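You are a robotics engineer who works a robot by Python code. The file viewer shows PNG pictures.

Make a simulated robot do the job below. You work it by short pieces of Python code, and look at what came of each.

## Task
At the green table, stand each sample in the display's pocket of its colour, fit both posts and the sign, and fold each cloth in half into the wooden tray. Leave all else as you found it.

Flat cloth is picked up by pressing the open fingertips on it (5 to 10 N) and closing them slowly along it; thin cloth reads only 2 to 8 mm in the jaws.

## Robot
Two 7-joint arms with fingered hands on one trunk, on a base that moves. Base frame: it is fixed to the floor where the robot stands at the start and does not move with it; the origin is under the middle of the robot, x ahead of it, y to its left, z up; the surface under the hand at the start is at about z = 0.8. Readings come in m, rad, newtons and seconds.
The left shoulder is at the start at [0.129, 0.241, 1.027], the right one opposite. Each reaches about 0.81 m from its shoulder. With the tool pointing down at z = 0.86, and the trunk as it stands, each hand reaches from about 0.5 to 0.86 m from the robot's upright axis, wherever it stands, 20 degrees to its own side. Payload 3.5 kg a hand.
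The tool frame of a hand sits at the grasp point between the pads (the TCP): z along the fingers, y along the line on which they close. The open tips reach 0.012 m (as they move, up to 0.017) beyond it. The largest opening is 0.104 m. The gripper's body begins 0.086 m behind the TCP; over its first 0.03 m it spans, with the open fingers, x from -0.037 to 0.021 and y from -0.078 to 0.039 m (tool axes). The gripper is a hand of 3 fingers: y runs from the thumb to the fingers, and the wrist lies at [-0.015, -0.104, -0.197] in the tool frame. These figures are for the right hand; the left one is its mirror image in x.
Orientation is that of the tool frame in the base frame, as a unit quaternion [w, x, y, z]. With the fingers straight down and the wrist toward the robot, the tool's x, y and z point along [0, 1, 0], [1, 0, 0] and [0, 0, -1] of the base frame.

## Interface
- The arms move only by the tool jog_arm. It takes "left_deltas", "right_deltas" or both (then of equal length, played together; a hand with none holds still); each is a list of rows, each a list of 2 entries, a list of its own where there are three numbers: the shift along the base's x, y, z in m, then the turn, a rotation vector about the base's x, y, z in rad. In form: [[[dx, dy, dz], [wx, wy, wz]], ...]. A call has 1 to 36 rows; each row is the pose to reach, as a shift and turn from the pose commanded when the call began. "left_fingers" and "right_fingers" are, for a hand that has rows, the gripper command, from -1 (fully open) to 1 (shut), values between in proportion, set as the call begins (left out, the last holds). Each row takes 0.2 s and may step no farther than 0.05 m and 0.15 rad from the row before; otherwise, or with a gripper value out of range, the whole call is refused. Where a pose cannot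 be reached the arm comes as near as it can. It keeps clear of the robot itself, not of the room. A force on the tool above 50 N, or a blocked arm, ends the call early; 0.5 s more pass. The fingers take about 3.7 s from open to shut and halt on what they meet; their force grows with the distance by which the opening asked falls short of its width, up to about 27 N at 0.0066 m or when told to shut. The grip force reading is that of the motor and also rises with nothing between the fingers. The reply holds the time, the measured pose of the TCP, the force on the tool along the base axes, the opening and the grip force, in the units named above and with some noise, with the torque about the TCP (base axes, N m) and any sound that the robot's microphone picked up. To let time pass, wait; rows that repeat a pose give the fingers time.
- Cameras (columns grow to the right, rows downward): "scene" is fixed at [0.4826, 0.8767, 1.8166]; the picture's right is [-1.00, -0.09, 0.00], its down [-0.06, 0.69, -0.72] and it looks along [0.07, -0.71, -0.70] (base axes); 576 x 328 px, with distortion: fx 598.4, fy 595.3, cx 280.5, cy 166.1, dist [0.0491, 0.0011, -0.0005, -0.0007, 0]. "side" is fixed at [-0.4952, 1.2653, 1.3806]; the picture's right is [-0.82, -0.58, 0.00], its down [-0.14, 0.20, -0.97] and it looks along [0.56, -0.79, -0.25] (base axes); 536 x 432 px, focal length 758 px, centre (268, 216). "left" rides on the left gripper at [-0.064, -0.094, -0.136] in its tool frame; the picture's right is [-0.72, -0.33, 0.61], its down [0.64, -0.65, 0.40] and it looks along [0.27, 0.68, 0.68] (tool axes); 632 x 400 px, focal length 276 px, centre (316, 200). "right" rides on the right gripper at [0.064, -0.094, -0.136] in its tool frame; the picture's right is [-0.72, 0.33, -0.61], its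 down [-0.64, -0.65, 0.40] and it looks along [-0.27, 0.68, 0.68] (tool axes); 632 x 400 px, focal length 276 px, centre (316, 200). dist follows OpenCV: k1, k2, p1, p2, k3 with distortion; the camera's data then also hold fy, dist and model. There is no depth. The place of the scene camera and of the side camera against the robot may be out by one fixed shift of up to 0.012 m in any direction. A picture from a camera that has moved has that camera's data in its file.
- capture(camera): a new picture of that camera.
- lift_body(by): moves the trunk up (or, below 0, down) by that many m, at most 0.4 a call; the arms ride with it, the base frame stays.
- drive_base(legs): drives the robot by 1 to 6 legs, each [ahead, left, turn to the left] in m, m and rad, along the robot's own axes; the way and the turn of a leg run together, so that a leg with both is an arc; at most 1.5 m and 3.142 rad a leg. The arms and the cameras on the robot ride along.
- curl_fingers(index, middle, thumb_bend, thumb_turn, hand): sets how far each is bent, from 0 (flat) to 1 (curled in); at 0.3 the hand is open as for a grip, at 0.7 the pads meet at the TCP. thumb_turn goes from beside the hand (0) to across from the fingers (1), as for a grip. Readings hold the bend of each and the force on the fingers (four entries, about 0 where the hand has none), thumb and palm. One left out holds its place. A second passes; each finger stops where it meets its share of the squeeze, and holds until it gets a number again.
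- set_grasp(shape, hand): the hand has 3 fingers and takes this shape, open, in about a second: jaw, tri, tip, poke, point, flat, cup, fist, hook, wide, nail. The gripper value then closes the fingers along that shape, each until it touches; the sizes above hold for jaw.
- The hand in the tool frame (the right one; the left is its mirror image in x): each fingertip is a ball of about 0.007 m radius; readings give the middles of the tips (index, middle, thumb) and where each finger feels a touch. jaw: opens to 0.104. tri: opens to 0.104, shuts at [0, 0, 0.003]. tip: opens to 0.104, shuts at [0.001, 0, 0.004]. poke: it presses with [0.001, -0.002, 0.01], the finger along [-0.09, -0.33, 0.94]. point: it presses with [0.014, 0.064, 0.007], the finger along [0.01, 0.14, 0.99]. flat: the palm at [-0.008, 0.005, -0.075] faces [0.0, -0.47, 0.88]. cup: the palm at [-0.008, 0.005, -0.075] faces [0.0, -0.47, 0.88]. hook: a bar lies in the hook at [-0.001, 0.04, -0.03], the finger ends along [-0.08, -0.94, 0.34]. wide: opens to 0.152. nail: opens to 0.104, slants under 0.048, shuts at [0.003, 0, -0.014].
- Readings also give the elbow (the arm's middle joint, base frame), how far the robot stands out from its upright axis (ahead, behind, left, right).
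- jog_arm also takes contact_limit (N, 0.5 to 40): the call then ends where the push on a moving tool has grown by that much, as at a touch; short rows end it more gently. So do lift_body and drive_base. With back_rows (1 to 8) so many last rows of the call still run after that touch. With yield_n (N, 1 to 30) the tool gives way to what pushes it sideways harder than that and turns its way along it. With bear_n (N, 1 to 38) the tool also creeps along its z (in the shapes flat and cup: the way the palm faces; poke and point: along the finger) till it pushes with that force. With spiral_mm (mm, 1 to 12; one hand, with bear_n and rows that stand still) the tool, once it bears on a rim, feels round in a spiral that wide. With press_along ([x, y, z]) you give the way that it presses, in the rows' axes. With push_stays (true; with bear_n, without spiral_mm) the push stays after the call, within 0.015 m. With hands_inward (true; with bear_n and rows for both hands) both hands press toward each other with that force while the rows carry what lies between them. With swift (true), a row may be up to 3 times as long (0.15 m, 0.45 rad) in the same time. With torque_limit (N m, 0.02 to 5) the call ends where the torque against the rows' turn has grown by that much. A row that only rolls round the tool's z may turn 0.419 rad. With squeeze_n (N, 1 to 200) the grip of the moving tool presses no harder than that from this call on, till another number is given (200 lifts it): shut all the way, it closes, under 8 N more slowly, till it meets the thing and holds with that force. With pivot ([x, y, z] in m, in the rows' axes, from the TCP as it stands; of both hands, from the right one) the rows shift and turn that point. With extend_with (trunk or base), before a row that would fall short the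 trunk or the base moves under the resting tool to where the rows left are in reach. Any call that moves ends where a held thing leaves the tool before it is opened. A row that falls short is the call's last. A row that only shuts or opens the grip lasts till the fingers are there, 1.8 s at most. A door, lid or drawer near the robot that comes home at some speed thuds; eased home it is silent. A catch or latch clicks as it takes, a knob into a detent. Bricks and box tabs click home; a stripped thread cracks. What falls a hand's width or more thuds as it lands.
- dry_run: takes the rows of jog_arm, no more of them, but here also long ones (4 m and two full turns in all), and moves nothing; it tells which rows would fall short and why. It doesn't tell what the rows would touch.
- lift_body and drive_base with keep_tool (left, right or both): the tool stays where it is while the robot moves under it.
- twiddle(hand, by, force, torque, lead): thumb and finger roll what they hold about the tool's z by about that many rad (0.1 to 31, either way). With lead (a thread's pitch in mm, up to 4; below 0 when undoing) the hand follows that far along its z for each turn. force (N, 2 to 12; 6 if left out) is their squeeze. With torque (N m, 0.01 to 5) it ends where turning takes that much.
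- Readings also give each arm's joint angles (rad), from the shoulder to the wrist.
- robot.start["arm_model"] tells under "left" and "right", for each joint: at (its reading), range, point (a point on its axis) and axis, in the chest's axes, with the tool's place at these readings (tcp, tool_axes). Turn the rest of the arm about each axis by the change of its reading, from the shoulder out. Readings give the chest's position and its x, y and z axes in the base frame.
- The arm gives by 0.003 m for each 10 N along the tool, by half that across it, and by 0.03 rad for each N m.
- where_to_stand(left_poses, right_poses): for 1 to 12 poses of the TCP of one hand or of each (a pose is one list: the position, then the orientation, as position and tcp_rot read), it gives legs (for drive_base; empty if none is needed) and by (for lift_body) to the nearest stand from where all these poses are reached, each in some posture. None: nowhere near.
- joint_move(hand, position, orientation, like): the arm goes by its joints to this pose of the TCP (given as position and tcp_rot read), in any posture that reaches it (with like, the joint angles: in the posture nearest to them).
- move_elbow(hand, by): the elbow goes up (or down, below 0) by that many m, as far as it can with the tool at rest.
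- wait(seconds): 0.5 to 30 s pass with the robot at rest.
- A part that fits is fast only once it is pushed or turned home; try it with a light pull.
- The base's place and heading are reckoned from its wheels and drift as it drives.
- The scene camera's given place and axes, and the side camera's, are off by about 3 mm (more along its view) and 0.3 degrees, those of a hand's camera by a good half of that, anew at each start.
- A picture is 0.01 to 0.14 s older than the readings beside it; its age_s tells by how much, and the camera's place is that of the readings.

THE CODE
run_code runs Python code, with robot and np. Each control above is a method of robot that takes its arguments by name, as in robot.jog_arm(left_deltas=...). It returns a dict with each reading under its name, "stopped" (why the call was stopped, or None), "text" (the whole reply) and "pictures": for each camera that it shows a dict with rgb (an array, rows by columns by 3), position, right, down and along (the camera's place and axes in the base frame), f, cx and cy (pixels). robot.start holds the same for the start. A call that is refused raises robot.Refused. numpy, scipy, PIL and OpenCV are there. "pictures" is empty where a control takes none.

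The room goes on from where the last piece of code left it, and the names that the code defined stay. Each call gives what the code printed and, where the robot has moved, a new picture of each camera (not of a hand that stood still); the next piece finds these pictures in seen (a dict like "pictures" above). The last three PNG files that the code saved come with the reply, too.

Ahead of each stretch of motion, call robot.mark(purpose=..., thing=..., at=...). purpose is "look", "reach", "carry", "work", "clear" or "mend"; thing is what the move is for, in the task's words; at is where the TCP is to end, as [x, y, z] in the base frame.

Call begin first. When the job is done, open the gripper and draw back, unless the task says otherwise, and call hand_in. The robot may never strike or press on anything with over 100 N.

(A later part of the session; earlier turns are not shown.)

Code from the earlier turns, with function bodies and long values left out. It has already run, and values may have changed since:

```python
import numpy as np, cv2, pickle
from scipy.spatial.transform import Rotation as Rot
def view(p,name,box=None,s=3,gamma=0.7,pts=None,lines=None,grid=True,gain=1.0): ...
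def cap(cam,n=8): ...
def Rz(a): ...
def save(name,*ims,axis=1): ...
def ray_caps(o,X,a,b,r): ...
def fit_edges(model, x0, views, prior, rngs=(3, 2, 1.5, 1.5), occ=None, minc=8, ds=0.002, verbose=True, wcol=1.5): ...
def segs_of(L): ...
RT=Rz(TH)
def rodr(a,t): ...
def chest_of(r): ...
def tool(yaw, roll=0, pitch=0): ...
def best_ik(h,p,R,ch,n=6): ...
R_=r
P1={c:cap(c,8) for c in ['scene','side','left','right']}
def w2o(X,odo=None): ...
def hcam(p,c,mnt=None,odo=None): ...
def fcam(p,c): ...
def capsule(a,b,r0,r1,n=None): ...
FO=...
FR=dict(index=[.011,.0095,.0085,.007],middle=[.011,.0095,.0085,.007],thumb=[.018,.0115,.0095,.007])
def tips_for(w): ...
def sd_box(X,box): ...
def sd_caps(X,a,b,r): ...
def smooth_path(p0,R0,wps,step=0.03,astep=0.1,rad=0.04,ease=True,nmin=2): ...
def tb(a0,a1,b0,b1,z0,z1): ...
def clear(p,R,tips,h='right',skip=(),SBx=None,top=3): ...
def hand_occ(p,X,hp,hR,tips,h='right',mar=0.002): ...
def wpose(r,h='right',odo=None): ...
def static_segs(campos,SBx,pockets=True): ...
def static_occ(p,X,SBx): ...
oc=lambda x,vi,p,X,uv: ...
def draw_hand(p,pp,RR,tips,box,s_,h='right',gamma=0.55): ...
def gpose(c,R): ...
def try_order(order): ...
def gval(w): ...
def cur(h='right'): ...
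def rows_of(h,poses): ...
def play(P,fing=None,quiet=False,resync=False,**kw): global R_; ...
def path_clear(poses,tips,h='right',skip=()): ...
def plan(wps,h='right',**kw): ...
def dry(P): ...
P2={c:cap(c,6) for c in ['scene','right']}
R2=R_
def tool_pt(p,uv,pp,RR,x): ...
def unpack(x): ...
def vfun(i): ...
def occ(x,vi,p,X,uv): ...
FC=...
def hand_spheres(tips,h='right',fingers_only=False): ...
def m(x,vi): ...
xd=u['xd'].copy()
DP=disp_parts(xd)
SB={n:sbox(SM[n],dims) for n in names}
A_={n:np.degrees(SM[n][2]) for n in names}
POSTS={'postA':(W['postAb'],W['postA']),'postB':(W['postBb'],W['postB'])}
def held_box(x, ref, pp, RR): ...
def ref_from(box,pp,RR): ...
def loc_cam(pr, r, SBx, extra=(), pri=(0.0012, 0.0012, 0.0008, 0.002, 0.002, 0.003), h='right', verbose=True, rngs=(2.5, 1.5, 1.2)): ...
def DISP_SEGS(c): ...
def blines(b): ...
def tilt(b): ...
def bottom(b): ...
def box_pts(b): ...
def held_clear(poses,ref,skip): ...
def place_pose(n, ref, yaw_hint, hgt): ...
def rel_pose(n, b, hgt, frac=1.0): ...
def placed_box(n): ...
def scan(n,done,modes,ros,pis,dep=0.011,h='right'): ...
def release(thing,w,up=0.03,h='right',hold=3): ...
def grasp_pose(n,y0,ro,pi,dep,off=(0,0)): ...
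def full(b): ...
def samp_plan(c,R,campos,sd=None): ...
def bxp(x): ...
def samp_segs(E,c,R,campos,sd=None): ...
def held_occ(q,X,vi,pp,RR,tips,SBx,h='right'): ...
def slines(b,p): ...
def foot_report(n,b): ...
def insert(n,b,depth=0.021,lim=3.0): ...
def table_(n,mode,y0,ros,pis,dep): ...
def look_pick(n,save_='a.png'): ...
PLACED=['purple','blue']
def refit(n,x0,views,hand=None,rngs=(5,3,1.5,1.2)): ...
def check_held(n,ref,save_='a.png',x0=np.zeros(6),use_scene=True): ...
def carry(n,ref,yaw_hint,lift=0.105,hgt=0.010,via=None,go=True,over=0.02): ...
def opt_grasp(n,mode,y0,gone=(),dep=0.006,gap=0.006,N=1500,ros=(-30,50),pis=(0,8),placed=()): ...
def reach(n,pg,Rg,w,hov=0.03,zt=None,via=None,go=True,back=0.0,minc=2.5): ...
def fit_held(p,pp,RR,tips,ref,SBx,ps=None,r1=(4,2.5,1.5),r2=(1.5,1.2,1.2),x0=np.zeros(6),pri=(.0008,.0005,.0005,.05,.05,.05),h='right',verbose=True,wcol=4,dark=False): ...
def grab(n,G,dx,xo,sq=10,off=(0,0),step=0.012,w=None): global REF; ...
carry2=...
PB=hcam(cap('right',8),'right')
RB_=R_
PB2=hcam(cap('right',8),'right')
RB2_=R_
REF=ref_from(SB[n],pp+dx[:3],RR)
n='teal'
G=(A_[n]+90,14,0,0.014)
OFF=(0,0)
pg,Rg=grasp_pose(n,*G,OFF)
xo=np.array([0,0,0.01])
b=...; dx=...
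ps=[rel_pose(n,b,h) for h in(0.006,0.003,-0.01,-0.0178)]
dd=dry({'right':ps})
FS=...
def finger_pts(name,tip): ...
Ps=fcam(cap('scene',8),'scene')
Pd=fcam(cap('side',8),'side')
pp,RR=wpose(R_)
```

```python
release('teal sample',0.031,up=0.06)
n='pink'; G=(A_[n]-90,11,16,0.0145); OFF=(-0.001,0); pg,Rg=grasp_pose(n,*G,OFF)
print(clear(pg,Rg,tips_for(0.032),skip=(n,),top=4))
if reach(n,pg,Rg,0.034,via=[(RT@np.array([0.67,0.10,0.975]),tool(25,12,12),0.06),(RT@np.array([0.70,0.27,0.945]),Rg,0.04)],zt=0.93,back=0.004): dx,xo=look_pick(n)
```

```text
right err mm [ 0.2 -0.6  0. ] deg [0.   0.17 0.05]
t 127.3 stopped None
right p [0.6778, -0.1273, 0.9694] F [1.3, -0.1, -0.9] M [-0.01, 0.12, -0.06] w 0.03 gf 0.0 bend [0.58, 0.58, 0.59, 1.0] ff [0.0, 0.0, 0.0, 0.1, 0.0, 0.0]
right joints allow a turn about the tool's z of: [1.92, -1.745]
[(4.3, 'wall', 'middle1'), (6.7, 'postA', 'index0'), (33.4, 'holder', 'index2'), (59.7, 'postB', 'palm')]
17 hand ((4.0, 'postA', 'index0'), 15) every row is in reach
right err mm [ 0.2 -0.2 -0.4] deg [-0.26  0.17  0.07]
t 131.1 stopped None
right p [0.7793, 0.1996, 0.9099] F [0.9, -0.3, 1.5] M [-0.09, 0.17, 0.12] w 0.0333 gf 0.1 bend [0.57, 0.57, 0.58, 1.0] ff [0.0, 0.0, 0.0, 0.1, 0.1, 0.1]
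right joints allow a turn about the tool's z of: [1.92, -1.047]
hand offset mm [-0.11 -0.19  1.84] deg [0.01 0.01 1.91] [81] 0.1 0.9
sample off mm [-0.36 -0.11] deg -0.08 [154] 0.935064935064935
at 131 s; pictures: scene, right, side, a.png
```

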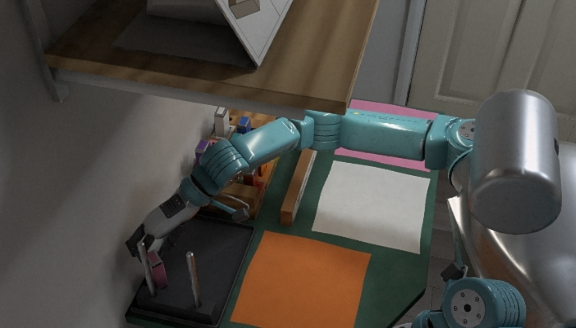

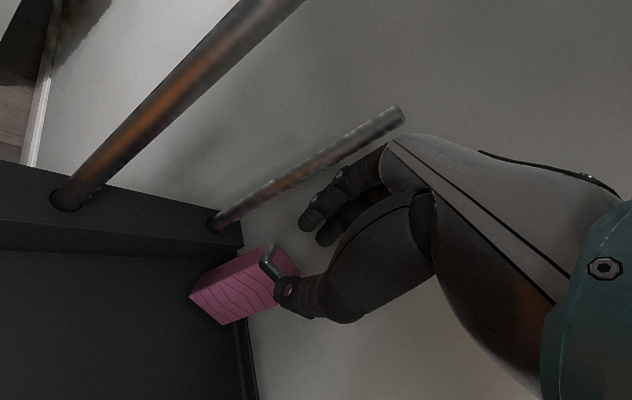

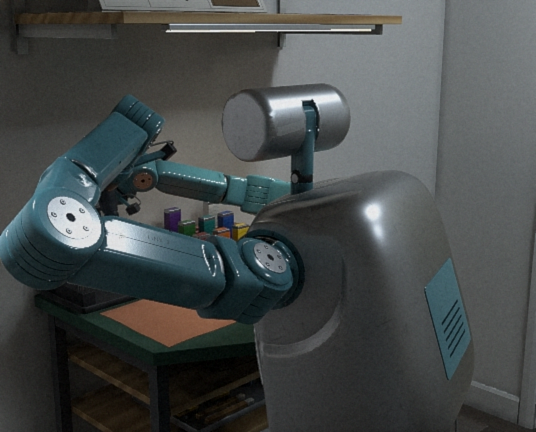

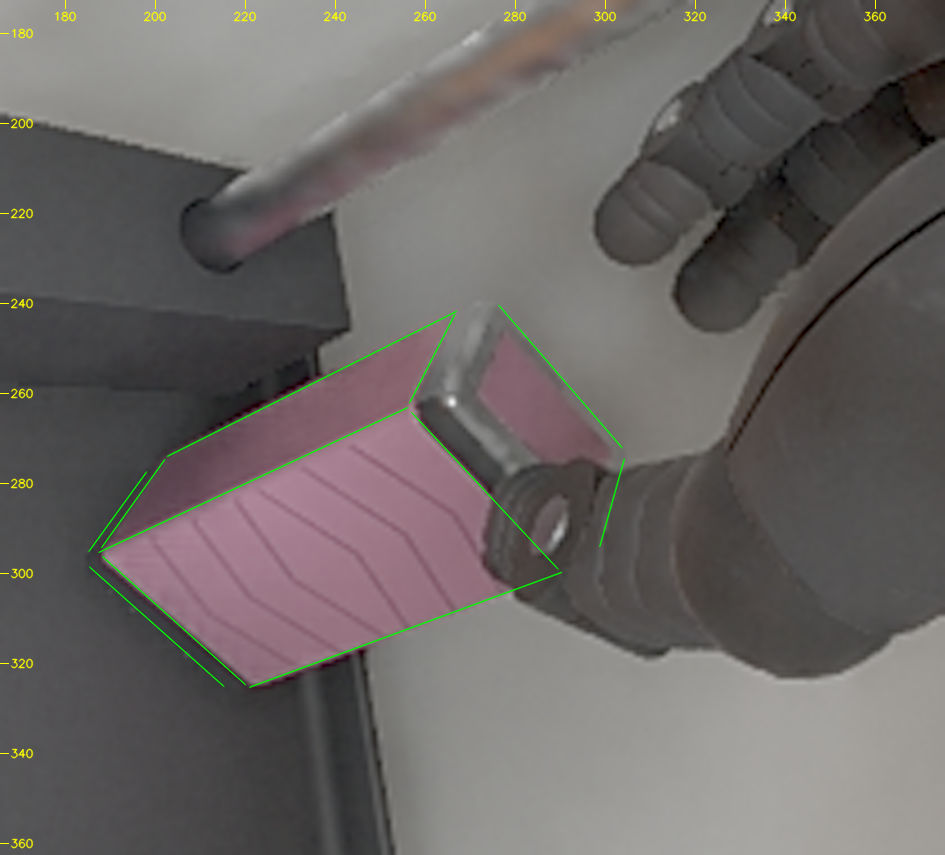

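```python
PB3=hcam(cap('right',8),'right'); RB3_=R_
xo=np.array([-0.0003,-0.0001,np.radians(-2.5)])
ok=grab(n,G,dx,xo,sq=8,off=OFF,step=0.008); print(ok)
```

```text
clear ((3.1, 'wall', 'middle1'), 2)
down: w 0.0333 [0.0, 0.0, 0.1, 0.0, 0.1, 0.1] [0.8, 0.0, 0.1]
right err mm [ 0.  -0.3 -0.5] deg [-0.38  0.24  0.15]
t 133.7 stopped None
right p [0.7829, 0.199, 0.8788] F [1.0, 0.0, 1.3] M [-0.09, 0.16, 0.09] w 0.0222 gf 7.8 bend [0.63, 0.62, 0.61, 1.0] ff [4.2, 1.9, 0.0, 0.0, 6.5, 0.0]
right joints allow a turn about the tool's z of: [1.92, -1.047]
[[0.0053, 0.0175, 0.0041], [-0.0107, 0.0175, 0.0033], [-0.0002, -0.0181, 0.003]]
held shift mm [ 0.62 -2.09 -0.84] deg [-1.19 -0.64  0.95] [192] 0.13 0.95 sd [0.13 0.23 0.36 0.17 0.11 0.14]
tilt [-1.19 -0.77]
True
at 134 s; pictures: scene, right, side, g.png
```

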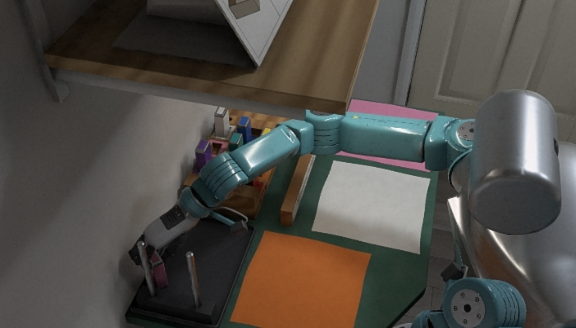

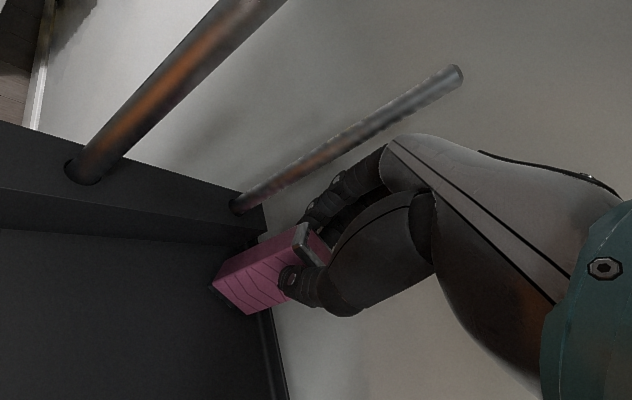

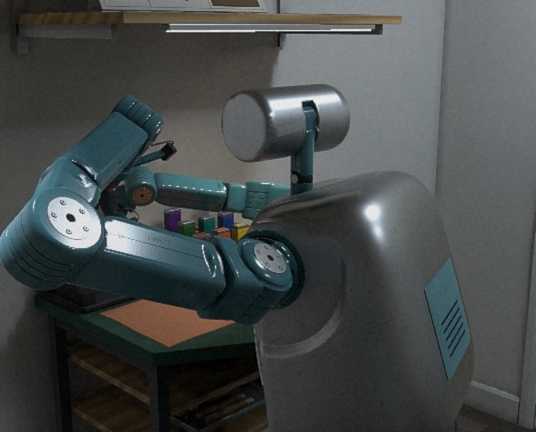

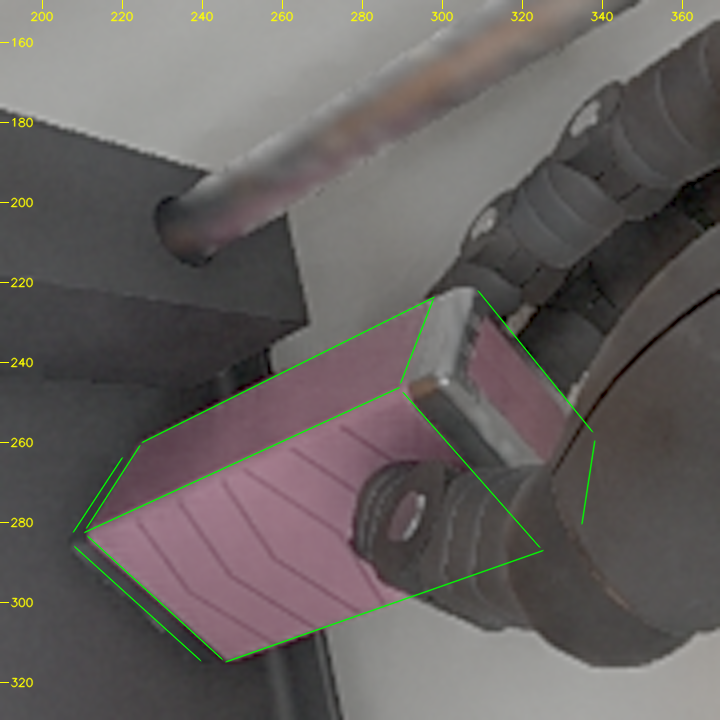

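```python
def lean(pose_,foot,deg):
    dR=rodr(RT@np.array([0,1.,0]),-np.radians(deg)); return foot+dR@(pose_[0]-foot),dR@pose_[1]
p1,R1=lean(place_pose(n,REF,-10,0.012),DP[n][0]+[0,0,0.012],4); p1=p1+RT@[-0.002,0,0]; p0,R0=cur()
via=[(RT@np.array([0.69,0.22,0.97]),tool(25,11,17),0.05),(RT@np.array([0.685,0.08,1.015]),R1,0.04),(np.r_[p1[:2],1.015]+RT@[-0.004,0,0],R1,0.02),(p1,R1)]
if carry2(n,REF,[(p0+RT@[-0.003,-0.001,0.03],R0,0.015)]+via): b,pp,RR,dx=check_held(n,REF)
```

```text
18 hand ((7.3, 'wall', 'middle0'), 14) held [(0.6, 'purple', 10), (11.4, 'tier2', 14)] every row is in reach
NOT MOVED
at 134 s; pictures: scene, side
```

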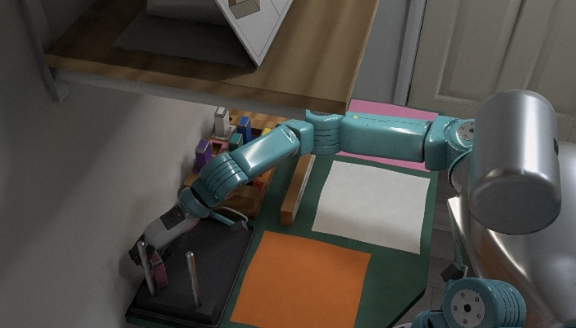

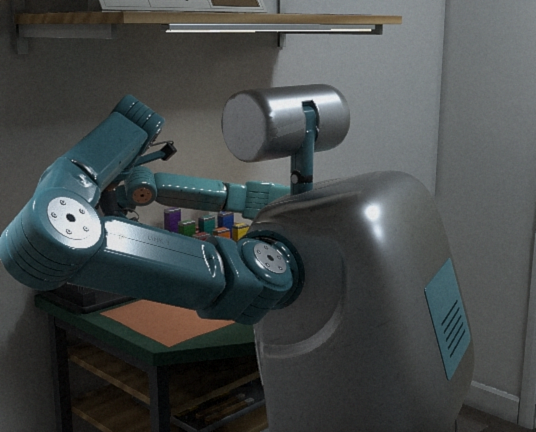

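```python
via=[(RT@np.array([0.69,0.22,0.98]),tool(25,11,17),0.05),(RT@np.array([0.69,0.09,1.032]),R1,0.04),(np.r_[p1[:2],1.032]+RT@[-0.006,0,0],R1,0.02),(p1,R1)]
if carry2(n,REF,[(p0+RT@[-0.003,-0.001,0.03],R0,0.015)]+via): b,pp,RR,dx=check_held(n,REF)
```

```text
19 hand ((7.3, 'wall', 'middle0'), 15) held [(11.4, 'tier2', 15), (17.8, 'purple', 10)] every row is in reach
right err mm [ 0.4 -0.3 -0.5] deg [-0.13  0.23  0.19]
t 137.9 stopped None
right p [0.7219, -0.1342, 0.9595] F [1.1, 0.8, -0.5] M [-0.11, 0.09, -0.09] w 0.0204 gf 7.8 bend [0.63, 0.62, 0.62, 1.0] ff [4.1, 2.7, 0.0, 0.1, 6.7, 0.0]
right joints allow a turn about the tool's z of: [2.618, -2.269]
hand offset mm [0.01 0.3  1.12] deg [-0.02 -0.01 -0.01] [96] 0.1 0.9
held shift mm [-0.76 -0.56  1.29] deg [-1.97  2.67 -2.25] [185] 0.13 0.89 sd [0.12 0.22 0.34 0.15 0.12 0.2 ]
foot vs pocket (a,b,z) mm [-0.44  1.34 11.54] tilt [-5.08 -1.94] yaw 3.48
held shift mm [-0.87 -0.32  1.68] deg [-1.8   2.61 -1.96] [181, 163] 0.16 0.9 sd [0.08 0.12 0.18 0.1  0.11 0.2 ]
foot vs pocket (a,b,z) mm [-0.21  1.2  11.26] tilt [-4.98 -1.94] yaw 3.16
at 138 s; pictures: scene, right, side, a.png
```

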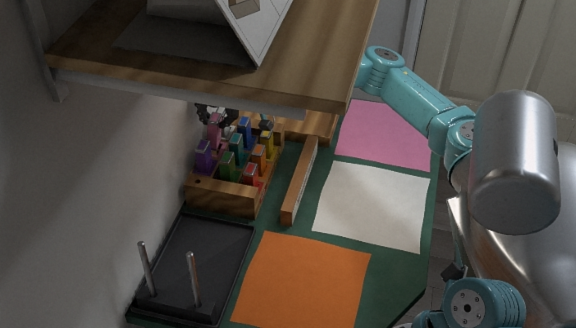

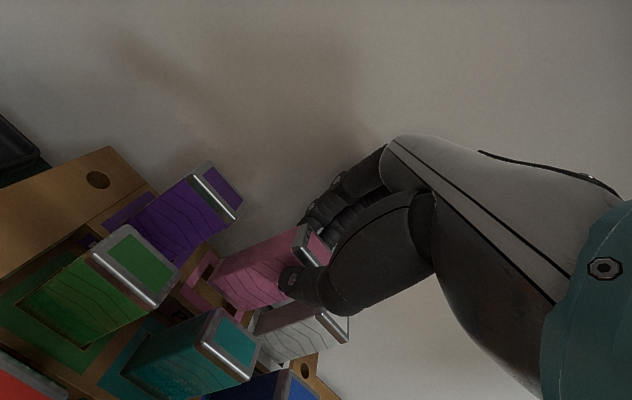

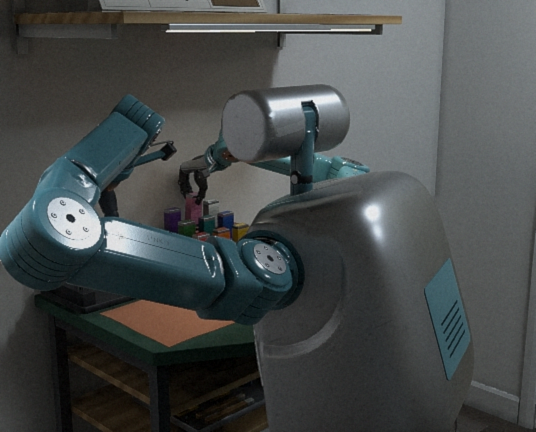

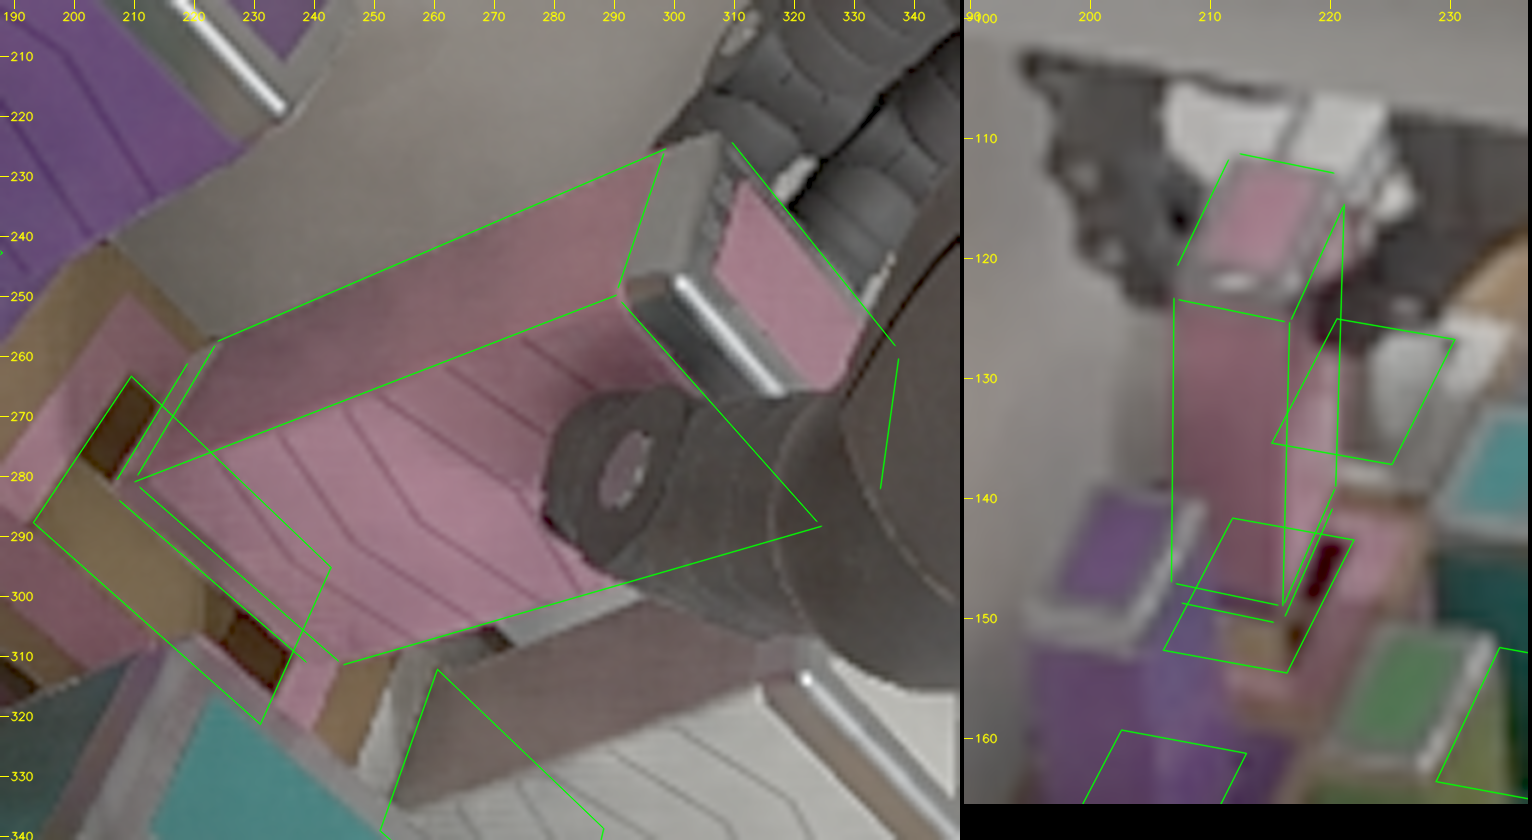

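```python
LN=3.2
def pk(h):
    ft=DP[n][0]+[0,0,h]; p_,R__=lean(rel_pose(n,b,h),ft,LN); return p_+RT@[-np.tan(np.radians(LN))*(h+0.007),0,0],R__
ps=[pk(h) for h in(0.007,0.003,-0.002,-0.007,-0.012,-0.017,-0.021)]
print([clear(*q,R_['right_fingertips'],top=2) for q in ps[::3]], clear(*pk(-0.017),tips_for(0.029),top=3), dry({'right':ps}))
z0=cur()[0][2]; h0=(bottom(b)-DP[n][0])[2]
r=play({'right':ps},contact_limit=3.0); print('depth',z0-wpose(r)[0][2]-h0)
```

```text
[[(4.5, 'wall', 'middle0'), (28.0, 'teal', 'thumb2')], [(3.7, 'wall', 'middle0'), (17.0, 'teal', 'thumb2')], [(2.9, 'wall', 'middle0'), (6.1, 'teal', 'thumb1')]] [(0.8, 'wall', 'middle0'), (6.5, 'teal', 'thumb2'), (24.3, 'purple', 'index1')] every row is in reach
right err mm [ 0.2 -0.3  3.3] deg [-0.02  0.26  0.16]
t 140.1 stopped stopped in row 7 (right hand): the force on the tool changed by as much as was asked; the commanded pose now lies on the row's line, as far along as the tool got
right p [0.7254, -0.1335, 0.9312] F [0.8, -0.3, 1.0] M [0.03, 0.09, 0.01] w 0.0207 gf 7.7 bend [0.63, 0.62, 0.62, 1.0] ff [4.3, 2.8, 0.0, 0.1, 7.1, 0.0]
right joints allow a turn about the tool's z of: [2.443, -2.094] | stopped in row 7 (right hand): the force on the tool changed by as much as was asked; the commanded pose now lies on the row's line, as far along as the tool got
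depth 0.017538571383975632
at 140 s; pictures: scene, right, side
```

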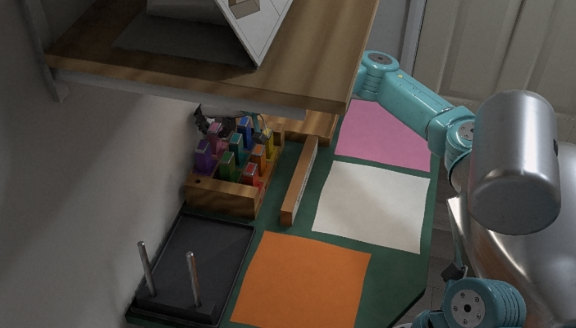

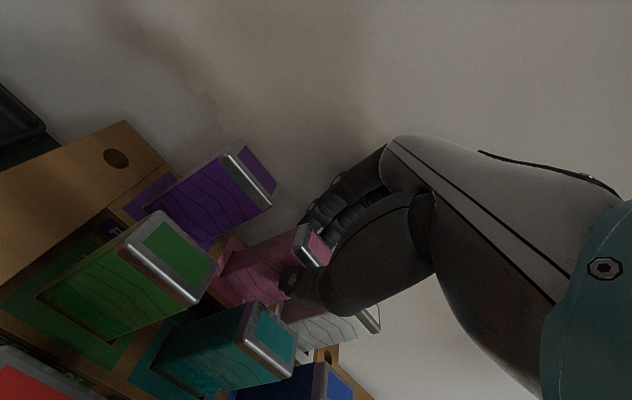

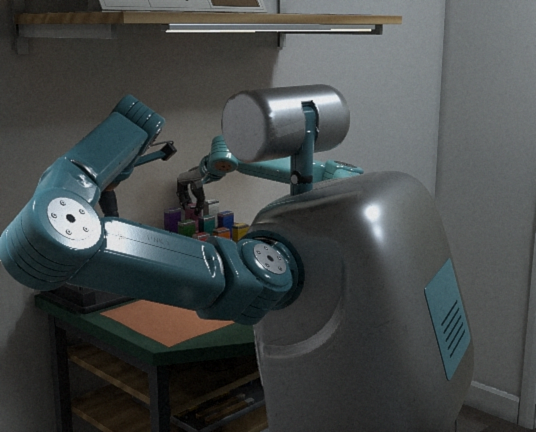

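```python
SB['pink']=placed_box('pink')
def cyl_segs(a,b,r,campos):
    ax=(b-a)/np.linalg.norm(b-a); v=np.array(campos)-a; v=v-ax*(v@ax); d=np.linalg.norm(v); v/=d; w=np.cross(ax,v); c=r/d; s=np.sqrt(1-c*c)
    return [(a+r*(c*v+k*s*w),b+r*(c*v+k*s*w)) for k in(-1,1)]
def circ(c,r,n=16,ax=None,a0=0,a1=2*np.pi):
    t=np.linspace(a0,a1,n+1); P=np.c_[r*np.cos(t),r*np.sin(t),0*t]
    if ax is not None: P=P@Rot.align_vectors([ax],[[0,0,1]])[0].as_matrix().T
    return np.array(c)+P
Ps=fcam(cap('scene',8),'scene'); vs=[PB,PB2,PB3,Ps,hcam(P2['right'],'right'),hcam(P1['right'],'right')]; rs=[RB_,RB2_,RB3_,None,R2,R1 if isinstance(R1,dict) else None]
PF={}
for k in('postA','postB'):
    a,b_=POSTS[k]
    def mm(x,vi):
        A=np.r_[x[0:2],0.848]; B=np.r_[x[2:4],0.993]; s=cyl_segs(A,B,x[4],vs[vi]['position'])
        return s
    def oc(x,vi,q,X,uv):
        kk=np.zeros(len(X),bool)
        if rs[vi] is not None: kk|=hand_occ(q,X,*wpose(rs[vi]),rs[vi]['right_fingertips'],mar=0.002)
        if k=='postA': kk|=ray_caps(np.array(q['position']),X,*POSTS['postB'],0.007)
        return kk
    x,info=fit_edges(mm,np.r_[a[:2],b_[:2],0.0055],vs,[.002]*4+[.001],rngs=(5,3,2),occ=oc,ds=0.004,minc=4); PF[k]=x
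L=[np.array(s) for k,x in PF.items() for s in cyl_segs(np.r_[x[:2],.848],np.r_[x[2:4],.993],x[4],PB['position'])]+[circ(np.r_[x[2:4],0.9985],x[4]-0.0015) for x in PF.values()]
L3=[np.array(s) for k,x in PF.items() for s in cyl_segs(np.r_[x[:2],.848],np.r_[x[2:4],.993],x[4],PB3['position'])]+[circ(np.r_[x[2:4],0.9985],x[4]-0.0015) for x in PF.values()]+[circ(np.r_[x[:2],0.843],0.007) for x in PF.values()]
save('a.png',view(PB,None,(180,55,300,400),3,0.5,lines=L),view(PB3,None,(30,0,420,250),3,0.5,lines=L3))
Pg=cap('right',8); p,pp,RR,dx=loc_cam(Pg,R_,{},extra=list(SB.values()))
HL=DP['pink'][0]+Rz(xd[2])@[0,0.1125,0]; HR=DP['pink'][0]-Rz(xd[2])@[0,0.1125,0]
save('b.png',view(p,None,(90,135,145,180),12,0.5,lines=[circ(HL,0.0065)]),view(Ps,None,(187,171,207,191),20,0.5,lines=[circ(HL,0.0065)]),view(Ps,None,(219,108,239,128),20,0.5,lines=[circ(HR,0.0065)]))
```

```text
fit [0.7802 0.2478 0.7809 0.248  0.0058] {'n': [72, 72, 59, 68, 37, 71], 'med': 0.4061467459479922, 'inl': 0.5514511873350924, 'sd': array([0.0002, 0.0001, 0.0002, 0.0001, 0.    ])}
fit [0.6917 0.2626 0.6917 0.2627 0.0061] {'n': [72, 72, 66, 62, 32, 70], 'med': 0.3287030336169086, 'inl': 0.5802139037433155, 'sd': array([0.0001, 0.0001, 0.    , 0.    , 0.    ])}
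hand offset mm [0.06 0.06 0.66] deg [0.01 0.03 0.03] [76] 0.08 1.0
at 140 s; pictures: a.png, b.png
```

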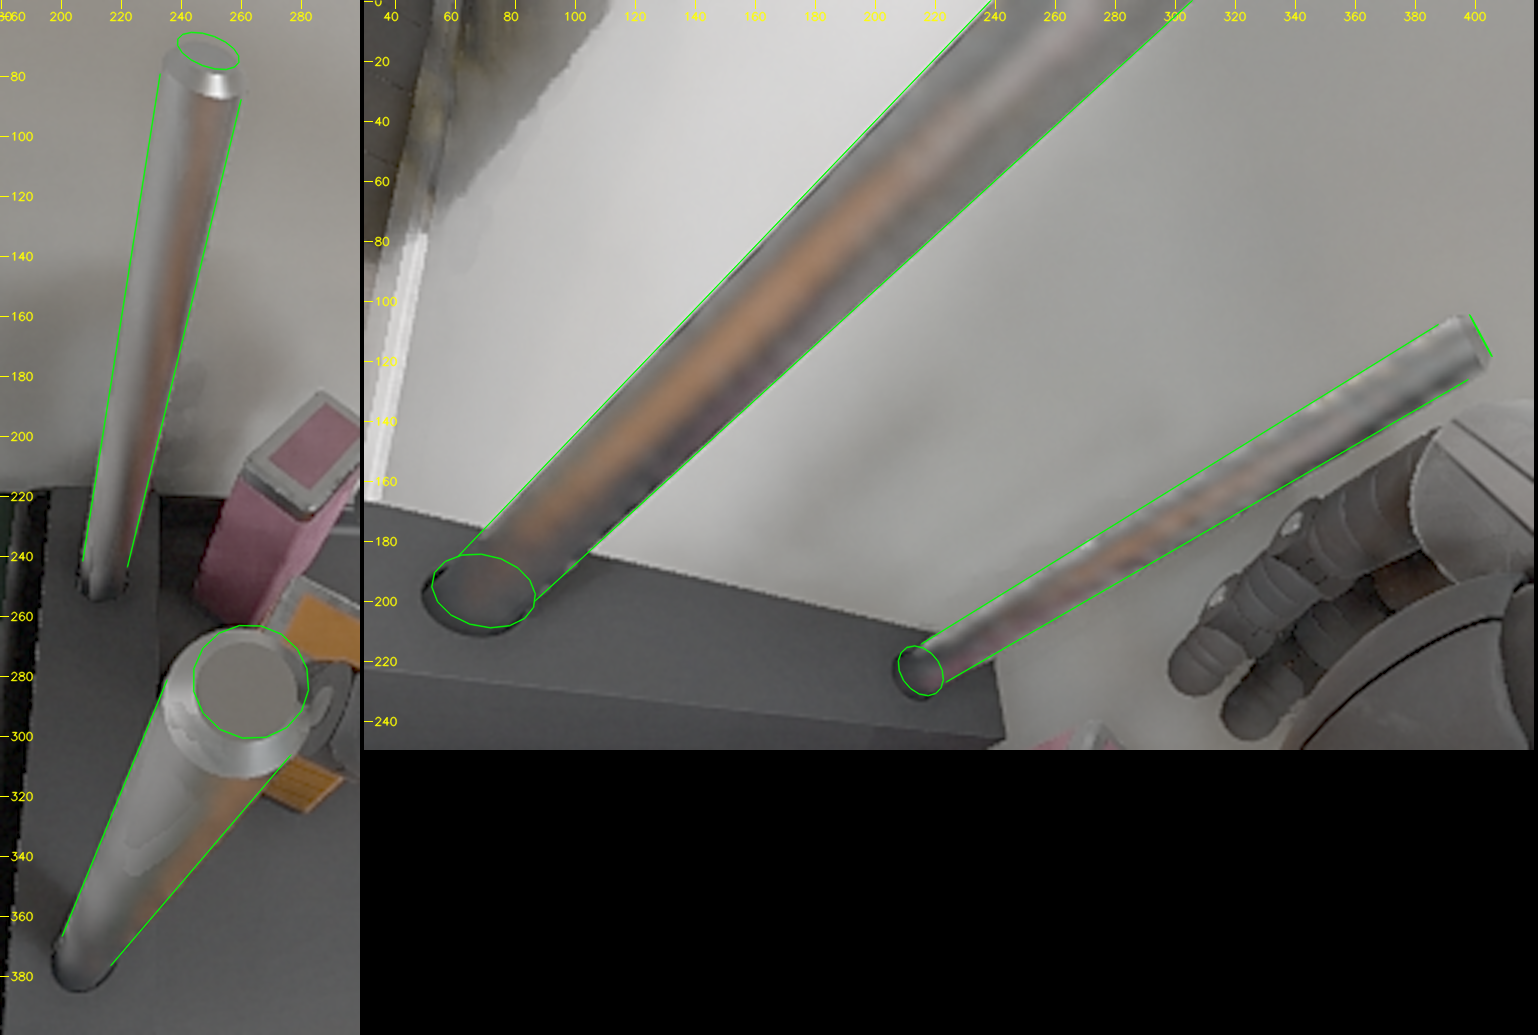

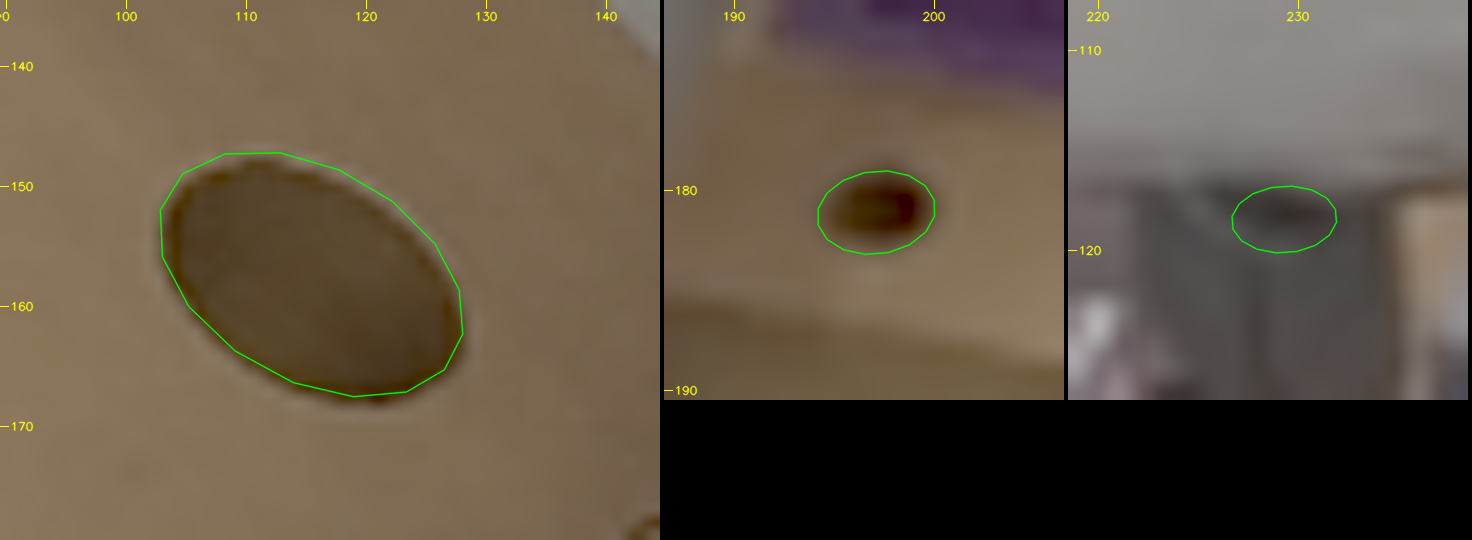

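```python
POSTS={k:(np.r_[x[:2],0.808],np.r_[x[2:4],0.997]) for k,x in PF.items()}
HL=DP['pink'][0]+Rz(xd[2])@[-0.0003,0.1125,0]; HR=DP['pink'][0]+Rz(xd[2])@[-0.0003,-0.1125,0]
GP=np.array([-0.0025,0.0008,0.0045]); ch=chest_of(R_)
for nm,c in(('A',POSTS['postA'][1]-[0,0,0.022]),('B',POSTS['postB'][1]-[0,0,0.022]),('HL',HL+[0,0,0.18]),('HR',HR+[0,0,0.18])):
    print(nm)
    for ro,pi in((0,0),(8,0),(15,0),(20,0),(10,8),(0,10)):
        s=''
        for y in(20,35,45,55,65,75):
            R=tool(y,ro,pi); p_=c-R@GP; cl=clear(p_,R,tips_for(0.024),skip=('postA' if nm=='A' else 'postB' if nm=='B' else '',),top=1)[0]; k=best_ik('right',w2o(p_),R,ch,3)[0]
            s+=' | %d: %.0f %s ik%.2f'%(y,cl[0],cl[1][:5],k)
        print('  ',ro,pi,s)
```

```text
A
   0 0  | 20: 1 wall ik0.45 | 35: 5 wall ik0.45 | 45: 10 wall ik0.45 | 55: 15 wall ik-1.00 | 65: 20 wall ik-1.00 | 75: 2 wall ik-1.00
   8 0  | 20: 3 wall ik0.45 | 35: 9 wall ik0.45 | 45: 14 wall ik0.45 | 55: 20 wall ik0.45 | 65: 26 wall ik0.30 | 75: 30 wall ik-1.00
   15 0  | 20: 6 wall ik0.30 | 35: 12 wall ik0.45 | 45: 18 wall ik0.45 | 55: 24 wall ik0.45 | 65: 29 wall ik0.45 | 75: 34 wall ik0.45
   20 0  | 20: 7 wall ik0.30 | 35: 14 wall ik0.45 | 45: 20 wall ik0.45 | 55: 25 wall ik0.45 | 65: 30 wall ik0.45 | 75: 35 wall ik0.45
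   10 8  | 20: 9 wall ik0.45 | 35: 14 wall ik0.45 | 45: 19 wall ik0.45 | 55: 24 wall ik0.45 | 65: 29 wall ik0.45 | 75: 34 wall ik0.45
   0 10  | 20: 7 wall ik0.45 | 35: 10 wall ik0.45 | 45: 14 wall ik0.45 | 55: 18 wall ik0.45 | 65: 23 wall ik0.45 | 75: 5 wall ik-1.00
B
   0 0  | 20: 37 postA ik0.45 | 35: 44 postA ik0.45 | 45: 50 postA ik0.45 | 55: 57 postA ik0.45 | 65: 64 postA ik0.45 | 75: 69 postA ik0.45
   8 0  | 20: 41 postA ik0.45 | 35: 48 postA ik0.45 | 45: 54 postA ik0.45 | 55: 60 postA ik0.45 | 65: 65 postA ik0.45 | 75: 69 postA ik0.45
   15 0  | 20: 44 postA ik0.45 | 35: 52 postA ik0.45 | 45: 56 postA ik0.45 | 55: 61 postA ik0.45 | 65: 66 postA ik0.45 | 75: 70 postA ik0.45
   20 0  | 20: 46 postA ik0.45 | 35: 53 postA ik0.45 | 45: 57 postA ik0.45 | 55: 62 postA ik0.45 | 65: 66 postA ik0.45 | 75: 70 postA ik0.45
   10 8  | 20: 46 postA ik0.45 | 35: 52 postA ik0.45 | 45: 57 postA ik0.45 | 55: 61 postA ik0.45 | 65: 66 postA ik0.45 | 75: 70 postA ik0.45
   0 10  | 20: 44 postA ik0.45 | 35: 48 postA ik0.45 | 45: 53 postA ik0.45 | 55: 58 postA ik0.45 | 65: 63 postA ik0.45 | 75: 69 postA ik0.45
HL
   0 0  | 20: -11 wall ik0.45 | 35: -7 wall ik0.45 | 45: -2 wall ik0.45 | 55: 3 wall ik0.45 | 65: 8 wall ik0.30 | 75: -10 wall ik-1.00
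   8 0  | 20: -9 wall ik0.45 | 35: -3 wall ik0.45 | 45: 2 wall ik0.45 | 55: 8 wall ik0.45 | 65: 14 wall ik0.45 | 75: 18 wall ik0.45
   15 0  | 20: -6 wall ik0.45 | 35: 0 wall ik0.45 | 45: 6 wall ik0.45 | 55: 12 wall ik0.45 | 65: 17 wall ik0.45 | 75: 22 wall ik0.45
   20 0  | 20: -5 wall ik0.45 | 35: 2 wall ik0.45 | 45: 8 wall ik0.45 | 55: 13 wall ik0.45 | 65: 18 wall ik0.45 | 75: 23 wall ik0.45
   10 8  | 20: -3 wall ik0.45 | 35: 2 wall ik0.45 | 45: 7 wall ik0.45 | 55: 12 wall ik0.45 | 65: 17 wall ik0.45 | 75: 22 wall ik0.45
   0 10  | 20: -5 wall ik0.45 | 35: -2 wall ik0.45 | 45: 2 wall ik0.45 | 55: 6 wall ik0.45 | 65: 11 wall ik0.45 | 75: -7 wall ik-1.00
HR
   0 0  | 20: -12 wall ik0.45 | 35: -7 wall ik0.30 | 45: -3 wall ik-1.00 | 55: 2 wall ik-1.00 | 65: 8 wall ik-1.00 | 75: -11 wall ik-1.00
   8 0  | 20: -9 wall ik0.45 | 35: -4 wall ik0.45 | 45: 1 wall ik0.45 | 55: 7 wall ik-1.00 | 65: 14 wall ik-1.00 | 75: 18 wall ik-1.00
   15 0  | 20: -7 wall ik0.45 | 35: -0 wall ik0.45 | 45: 5 wall ik0.45 | 55: 12 wall ik0.45 | 65: 16 wall ik0.15 | 75: 22 wall ik-1.00
   20 0  | 20: -5 wall ik0.45 | 35: 2 wall ik0.45 | 45: 8 wall ik0.45 | 55: 13 wall ik0.45 | 65: 18 wall ik0.45 | 75: 23 wall ik-1.00
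   10 8  | 20: -3 wall ik0.45 | 35: 2 wall ik0.45 | 45: 6 wall ik0.45 | 55: 12 wall ik0.30 | 65: 17 wall ik-1.00 | 75: 21 wall ik-1.00
   0 10  | 20: -6 wall ik0.45 | 35: -2 wall ik0.45 | 45: 1 wall ik-1.00 | 55: 6 wall ik-1.00 | 65: 11 wall ik-1.00 | 75: -8 wall ik-1.00
at 140 s; pictures: none, as the robot has not moved
```

```python
PLACED.append('pink')
p0,R0=cur(); robot.mark(purpose='clear',thing='pink sample',at=w2o(p0+[0,0,0.045]).tolist())
ps=[(p0,R0)]*3+[(p0+[0,0,0.005],R0),(p0+[0,0,0.018],R0),(p0+RT@[-0.003,0,0.032],R0),(p0+RT@[-0.01,0,0.045],R0)]
play({'right':ps},{'right':gval(0.0295)},squeeze_n=10)
k='postB'; GR=(60,10,0); Rg=tool(*GR); pg=POSTS[k][1]-[0,0,0.022]-Rg@GP
ps=plan([(RT@np.array([0.68,0.06,1.01]),tool(5,11,14),0.06),(pg+[0,0,0.06],Rg,0.04),(pg+[0,0,0.042],Rg)])
c=path_clear(ps,tips_for(0.032)); d=dry({'right':ps}); print(len(ps),c,d)
if c[0][0]>3 and 'every row' in d:
    robot.mark(purpose='reach',thing='post',at=w2o(pg).tolist()); play({'right':ps})
def look_post(k,save_='a.png'):
    Pg=cap('right',6); p=hcam(Pg,'right'); r=R_; pp,RR=wpose(r); a,b_=POSTS[k]
    def seg(x): 
        A=np.r_[x[0:2],0.85]; B=np.r_[x[2:4],x[4]]
        return cyl_segs(A,B-[0,0,0.003],0.006,p['position'])+segs_of(circ(B,0.004,12))
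    x0=np.r_[a[:2],b_[:2],0.997]
    x,info=fit_edges(lambda x,vi:seg(x),x0,[p],[.0007,.0007,.0007,.0007,.0005],rngs=(3,2,1.5),occ=lambda x,vi,q,X,uv:hand_occ(q,X,pp,RR,r['right_fingertips']),minc=4,verbose=False)
    print('post off mm',((x-x0)*1000).round(2),info['n'],info['inl'])
    view(p,save_,(170,190,350,340),6,0.5,lines=[np.array(s) for s in seg(x)]); return x
xp=look_post(k)
```

```text
right err mm [-0.2 -0.2 -0.1] deg [-0. -0.  0.]
t 142.5 stopped None
right p [0.7153, -0.1321, 0.9761] F [1.4, 1.0, -1.0] M [-0.14, 0.02, -0.15] w 0.03 gf 0.0 bend [0.59, 0.58, 0.58, 1.0] ff [0.0, 0.0, 0.1, 0.0, 0.0, 0.1]
right joints allow a turn about the tool's z of: [2.269, -2.094]
17 ((14.6, 'wall', 'middle0'), 0) every row is in reach
right err mm [0.1 0.2 0. ] deg [-0.1  -0.06 -0.07]
t 146.3 stopped None
right p [0.6874, 0.2651, 1.021] F [1.0, 0.4, 0.6] M [-0.09, 0.11, 0.03] w 0.0303 gf 0.1 bend [0.59, 0.58, 0.58, 1.0] ff [0.0, 0.0, 0.0, 0.0, 0.1, 0.0]
right joints allow a turn about the tool's z of: [2.094, -0.698]
post off mm [0.01 1.22 1.03 0.35 0.08] [163] 0.7852760736196319
at 146 s; pictures: scene, right, side, a.png
```

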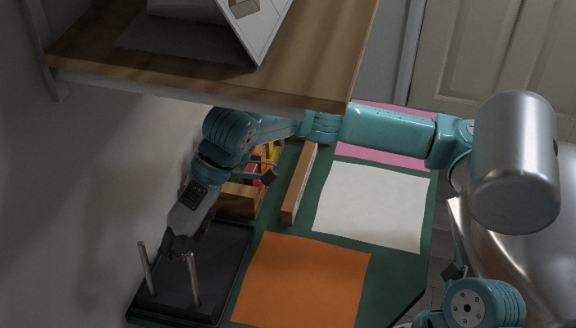

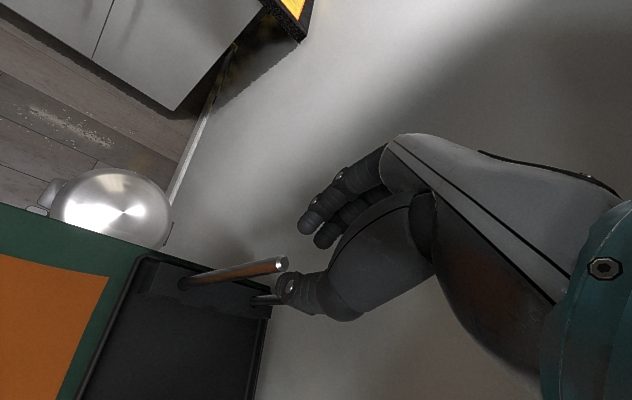

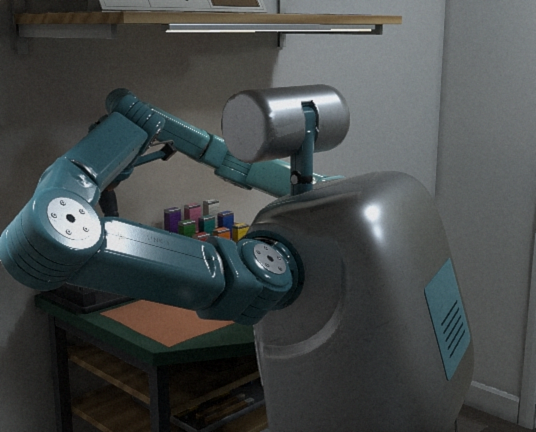

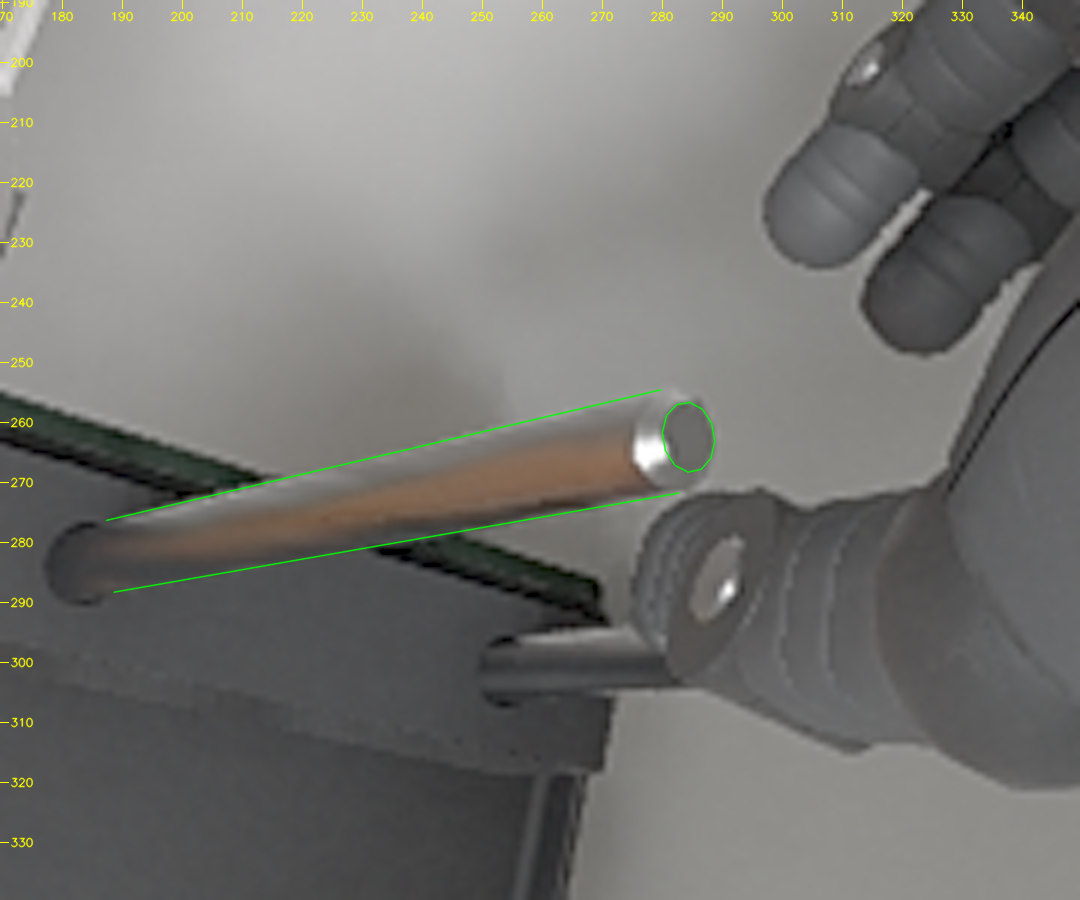

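```python
def grab_post(k,xp,Rg,sq=16):
    top=np.r_[xp[2:4]*0.7+POSTS[k][1][:2]*0.3,0.997]; pg=top-[0,0,0.022]-Rg@GP
    ps=plan([(pg+[0,0,0.025],Rg,0.005),(pg,Rg)],step=0.014)
    r=play({'right':ps},quiet=True); print('down',r['right_finger forces'],r['right_wrist_force'])
    if r['stopped'] or max(r['right_finger forces'])>0.5: print('TOUCHED'); return
    r=play({'right':[cur()]},{'right':1.0},squeeze_n=sq); print(r['right_fingertips'])
grab_post(k,xp,Rg)
Pg=cap('right',6); p=hcam(Pg,'right'); a,b_=POSTS[k]
view(p,'a.png',(170,190,360,340),6,0.5,lines=[np.array(s) for s in cyl_segs(np.r_[xp[:2],0.85],np.r_[xp[2:4],0.994],0.006,p['position'])])
```

```text
down [0.0, 0.1, 0.0, 0.1, 0.0, 0.0] [1.1, -0.5, 0.9]
right err mm [-0.2  0.4 -0.4] deg [-0.09 -0.06 -0.18]
t 149.8 stopped None
right p [0.6878, 0.2656, 0.9786] F [1.0, -0.5, 0.6] M [0.02, 0.11, 0.1] w 0.0063 gf 11.6 bend [0.71, 0.69, 0.67, 1.0] ff [3.8, 5.6, 0.0, 0.0, 7.4, 0.1]
right joints allow a turn about the tool's z of: [2.094, -0.873]
[[0.0058, 0.0039, 0.0024], [-0.0115, 0.0075, 0.0041], [0.0009, -0.0096, 0.0019]]
at 150 s; pictures: scene, right, side, a.png
```

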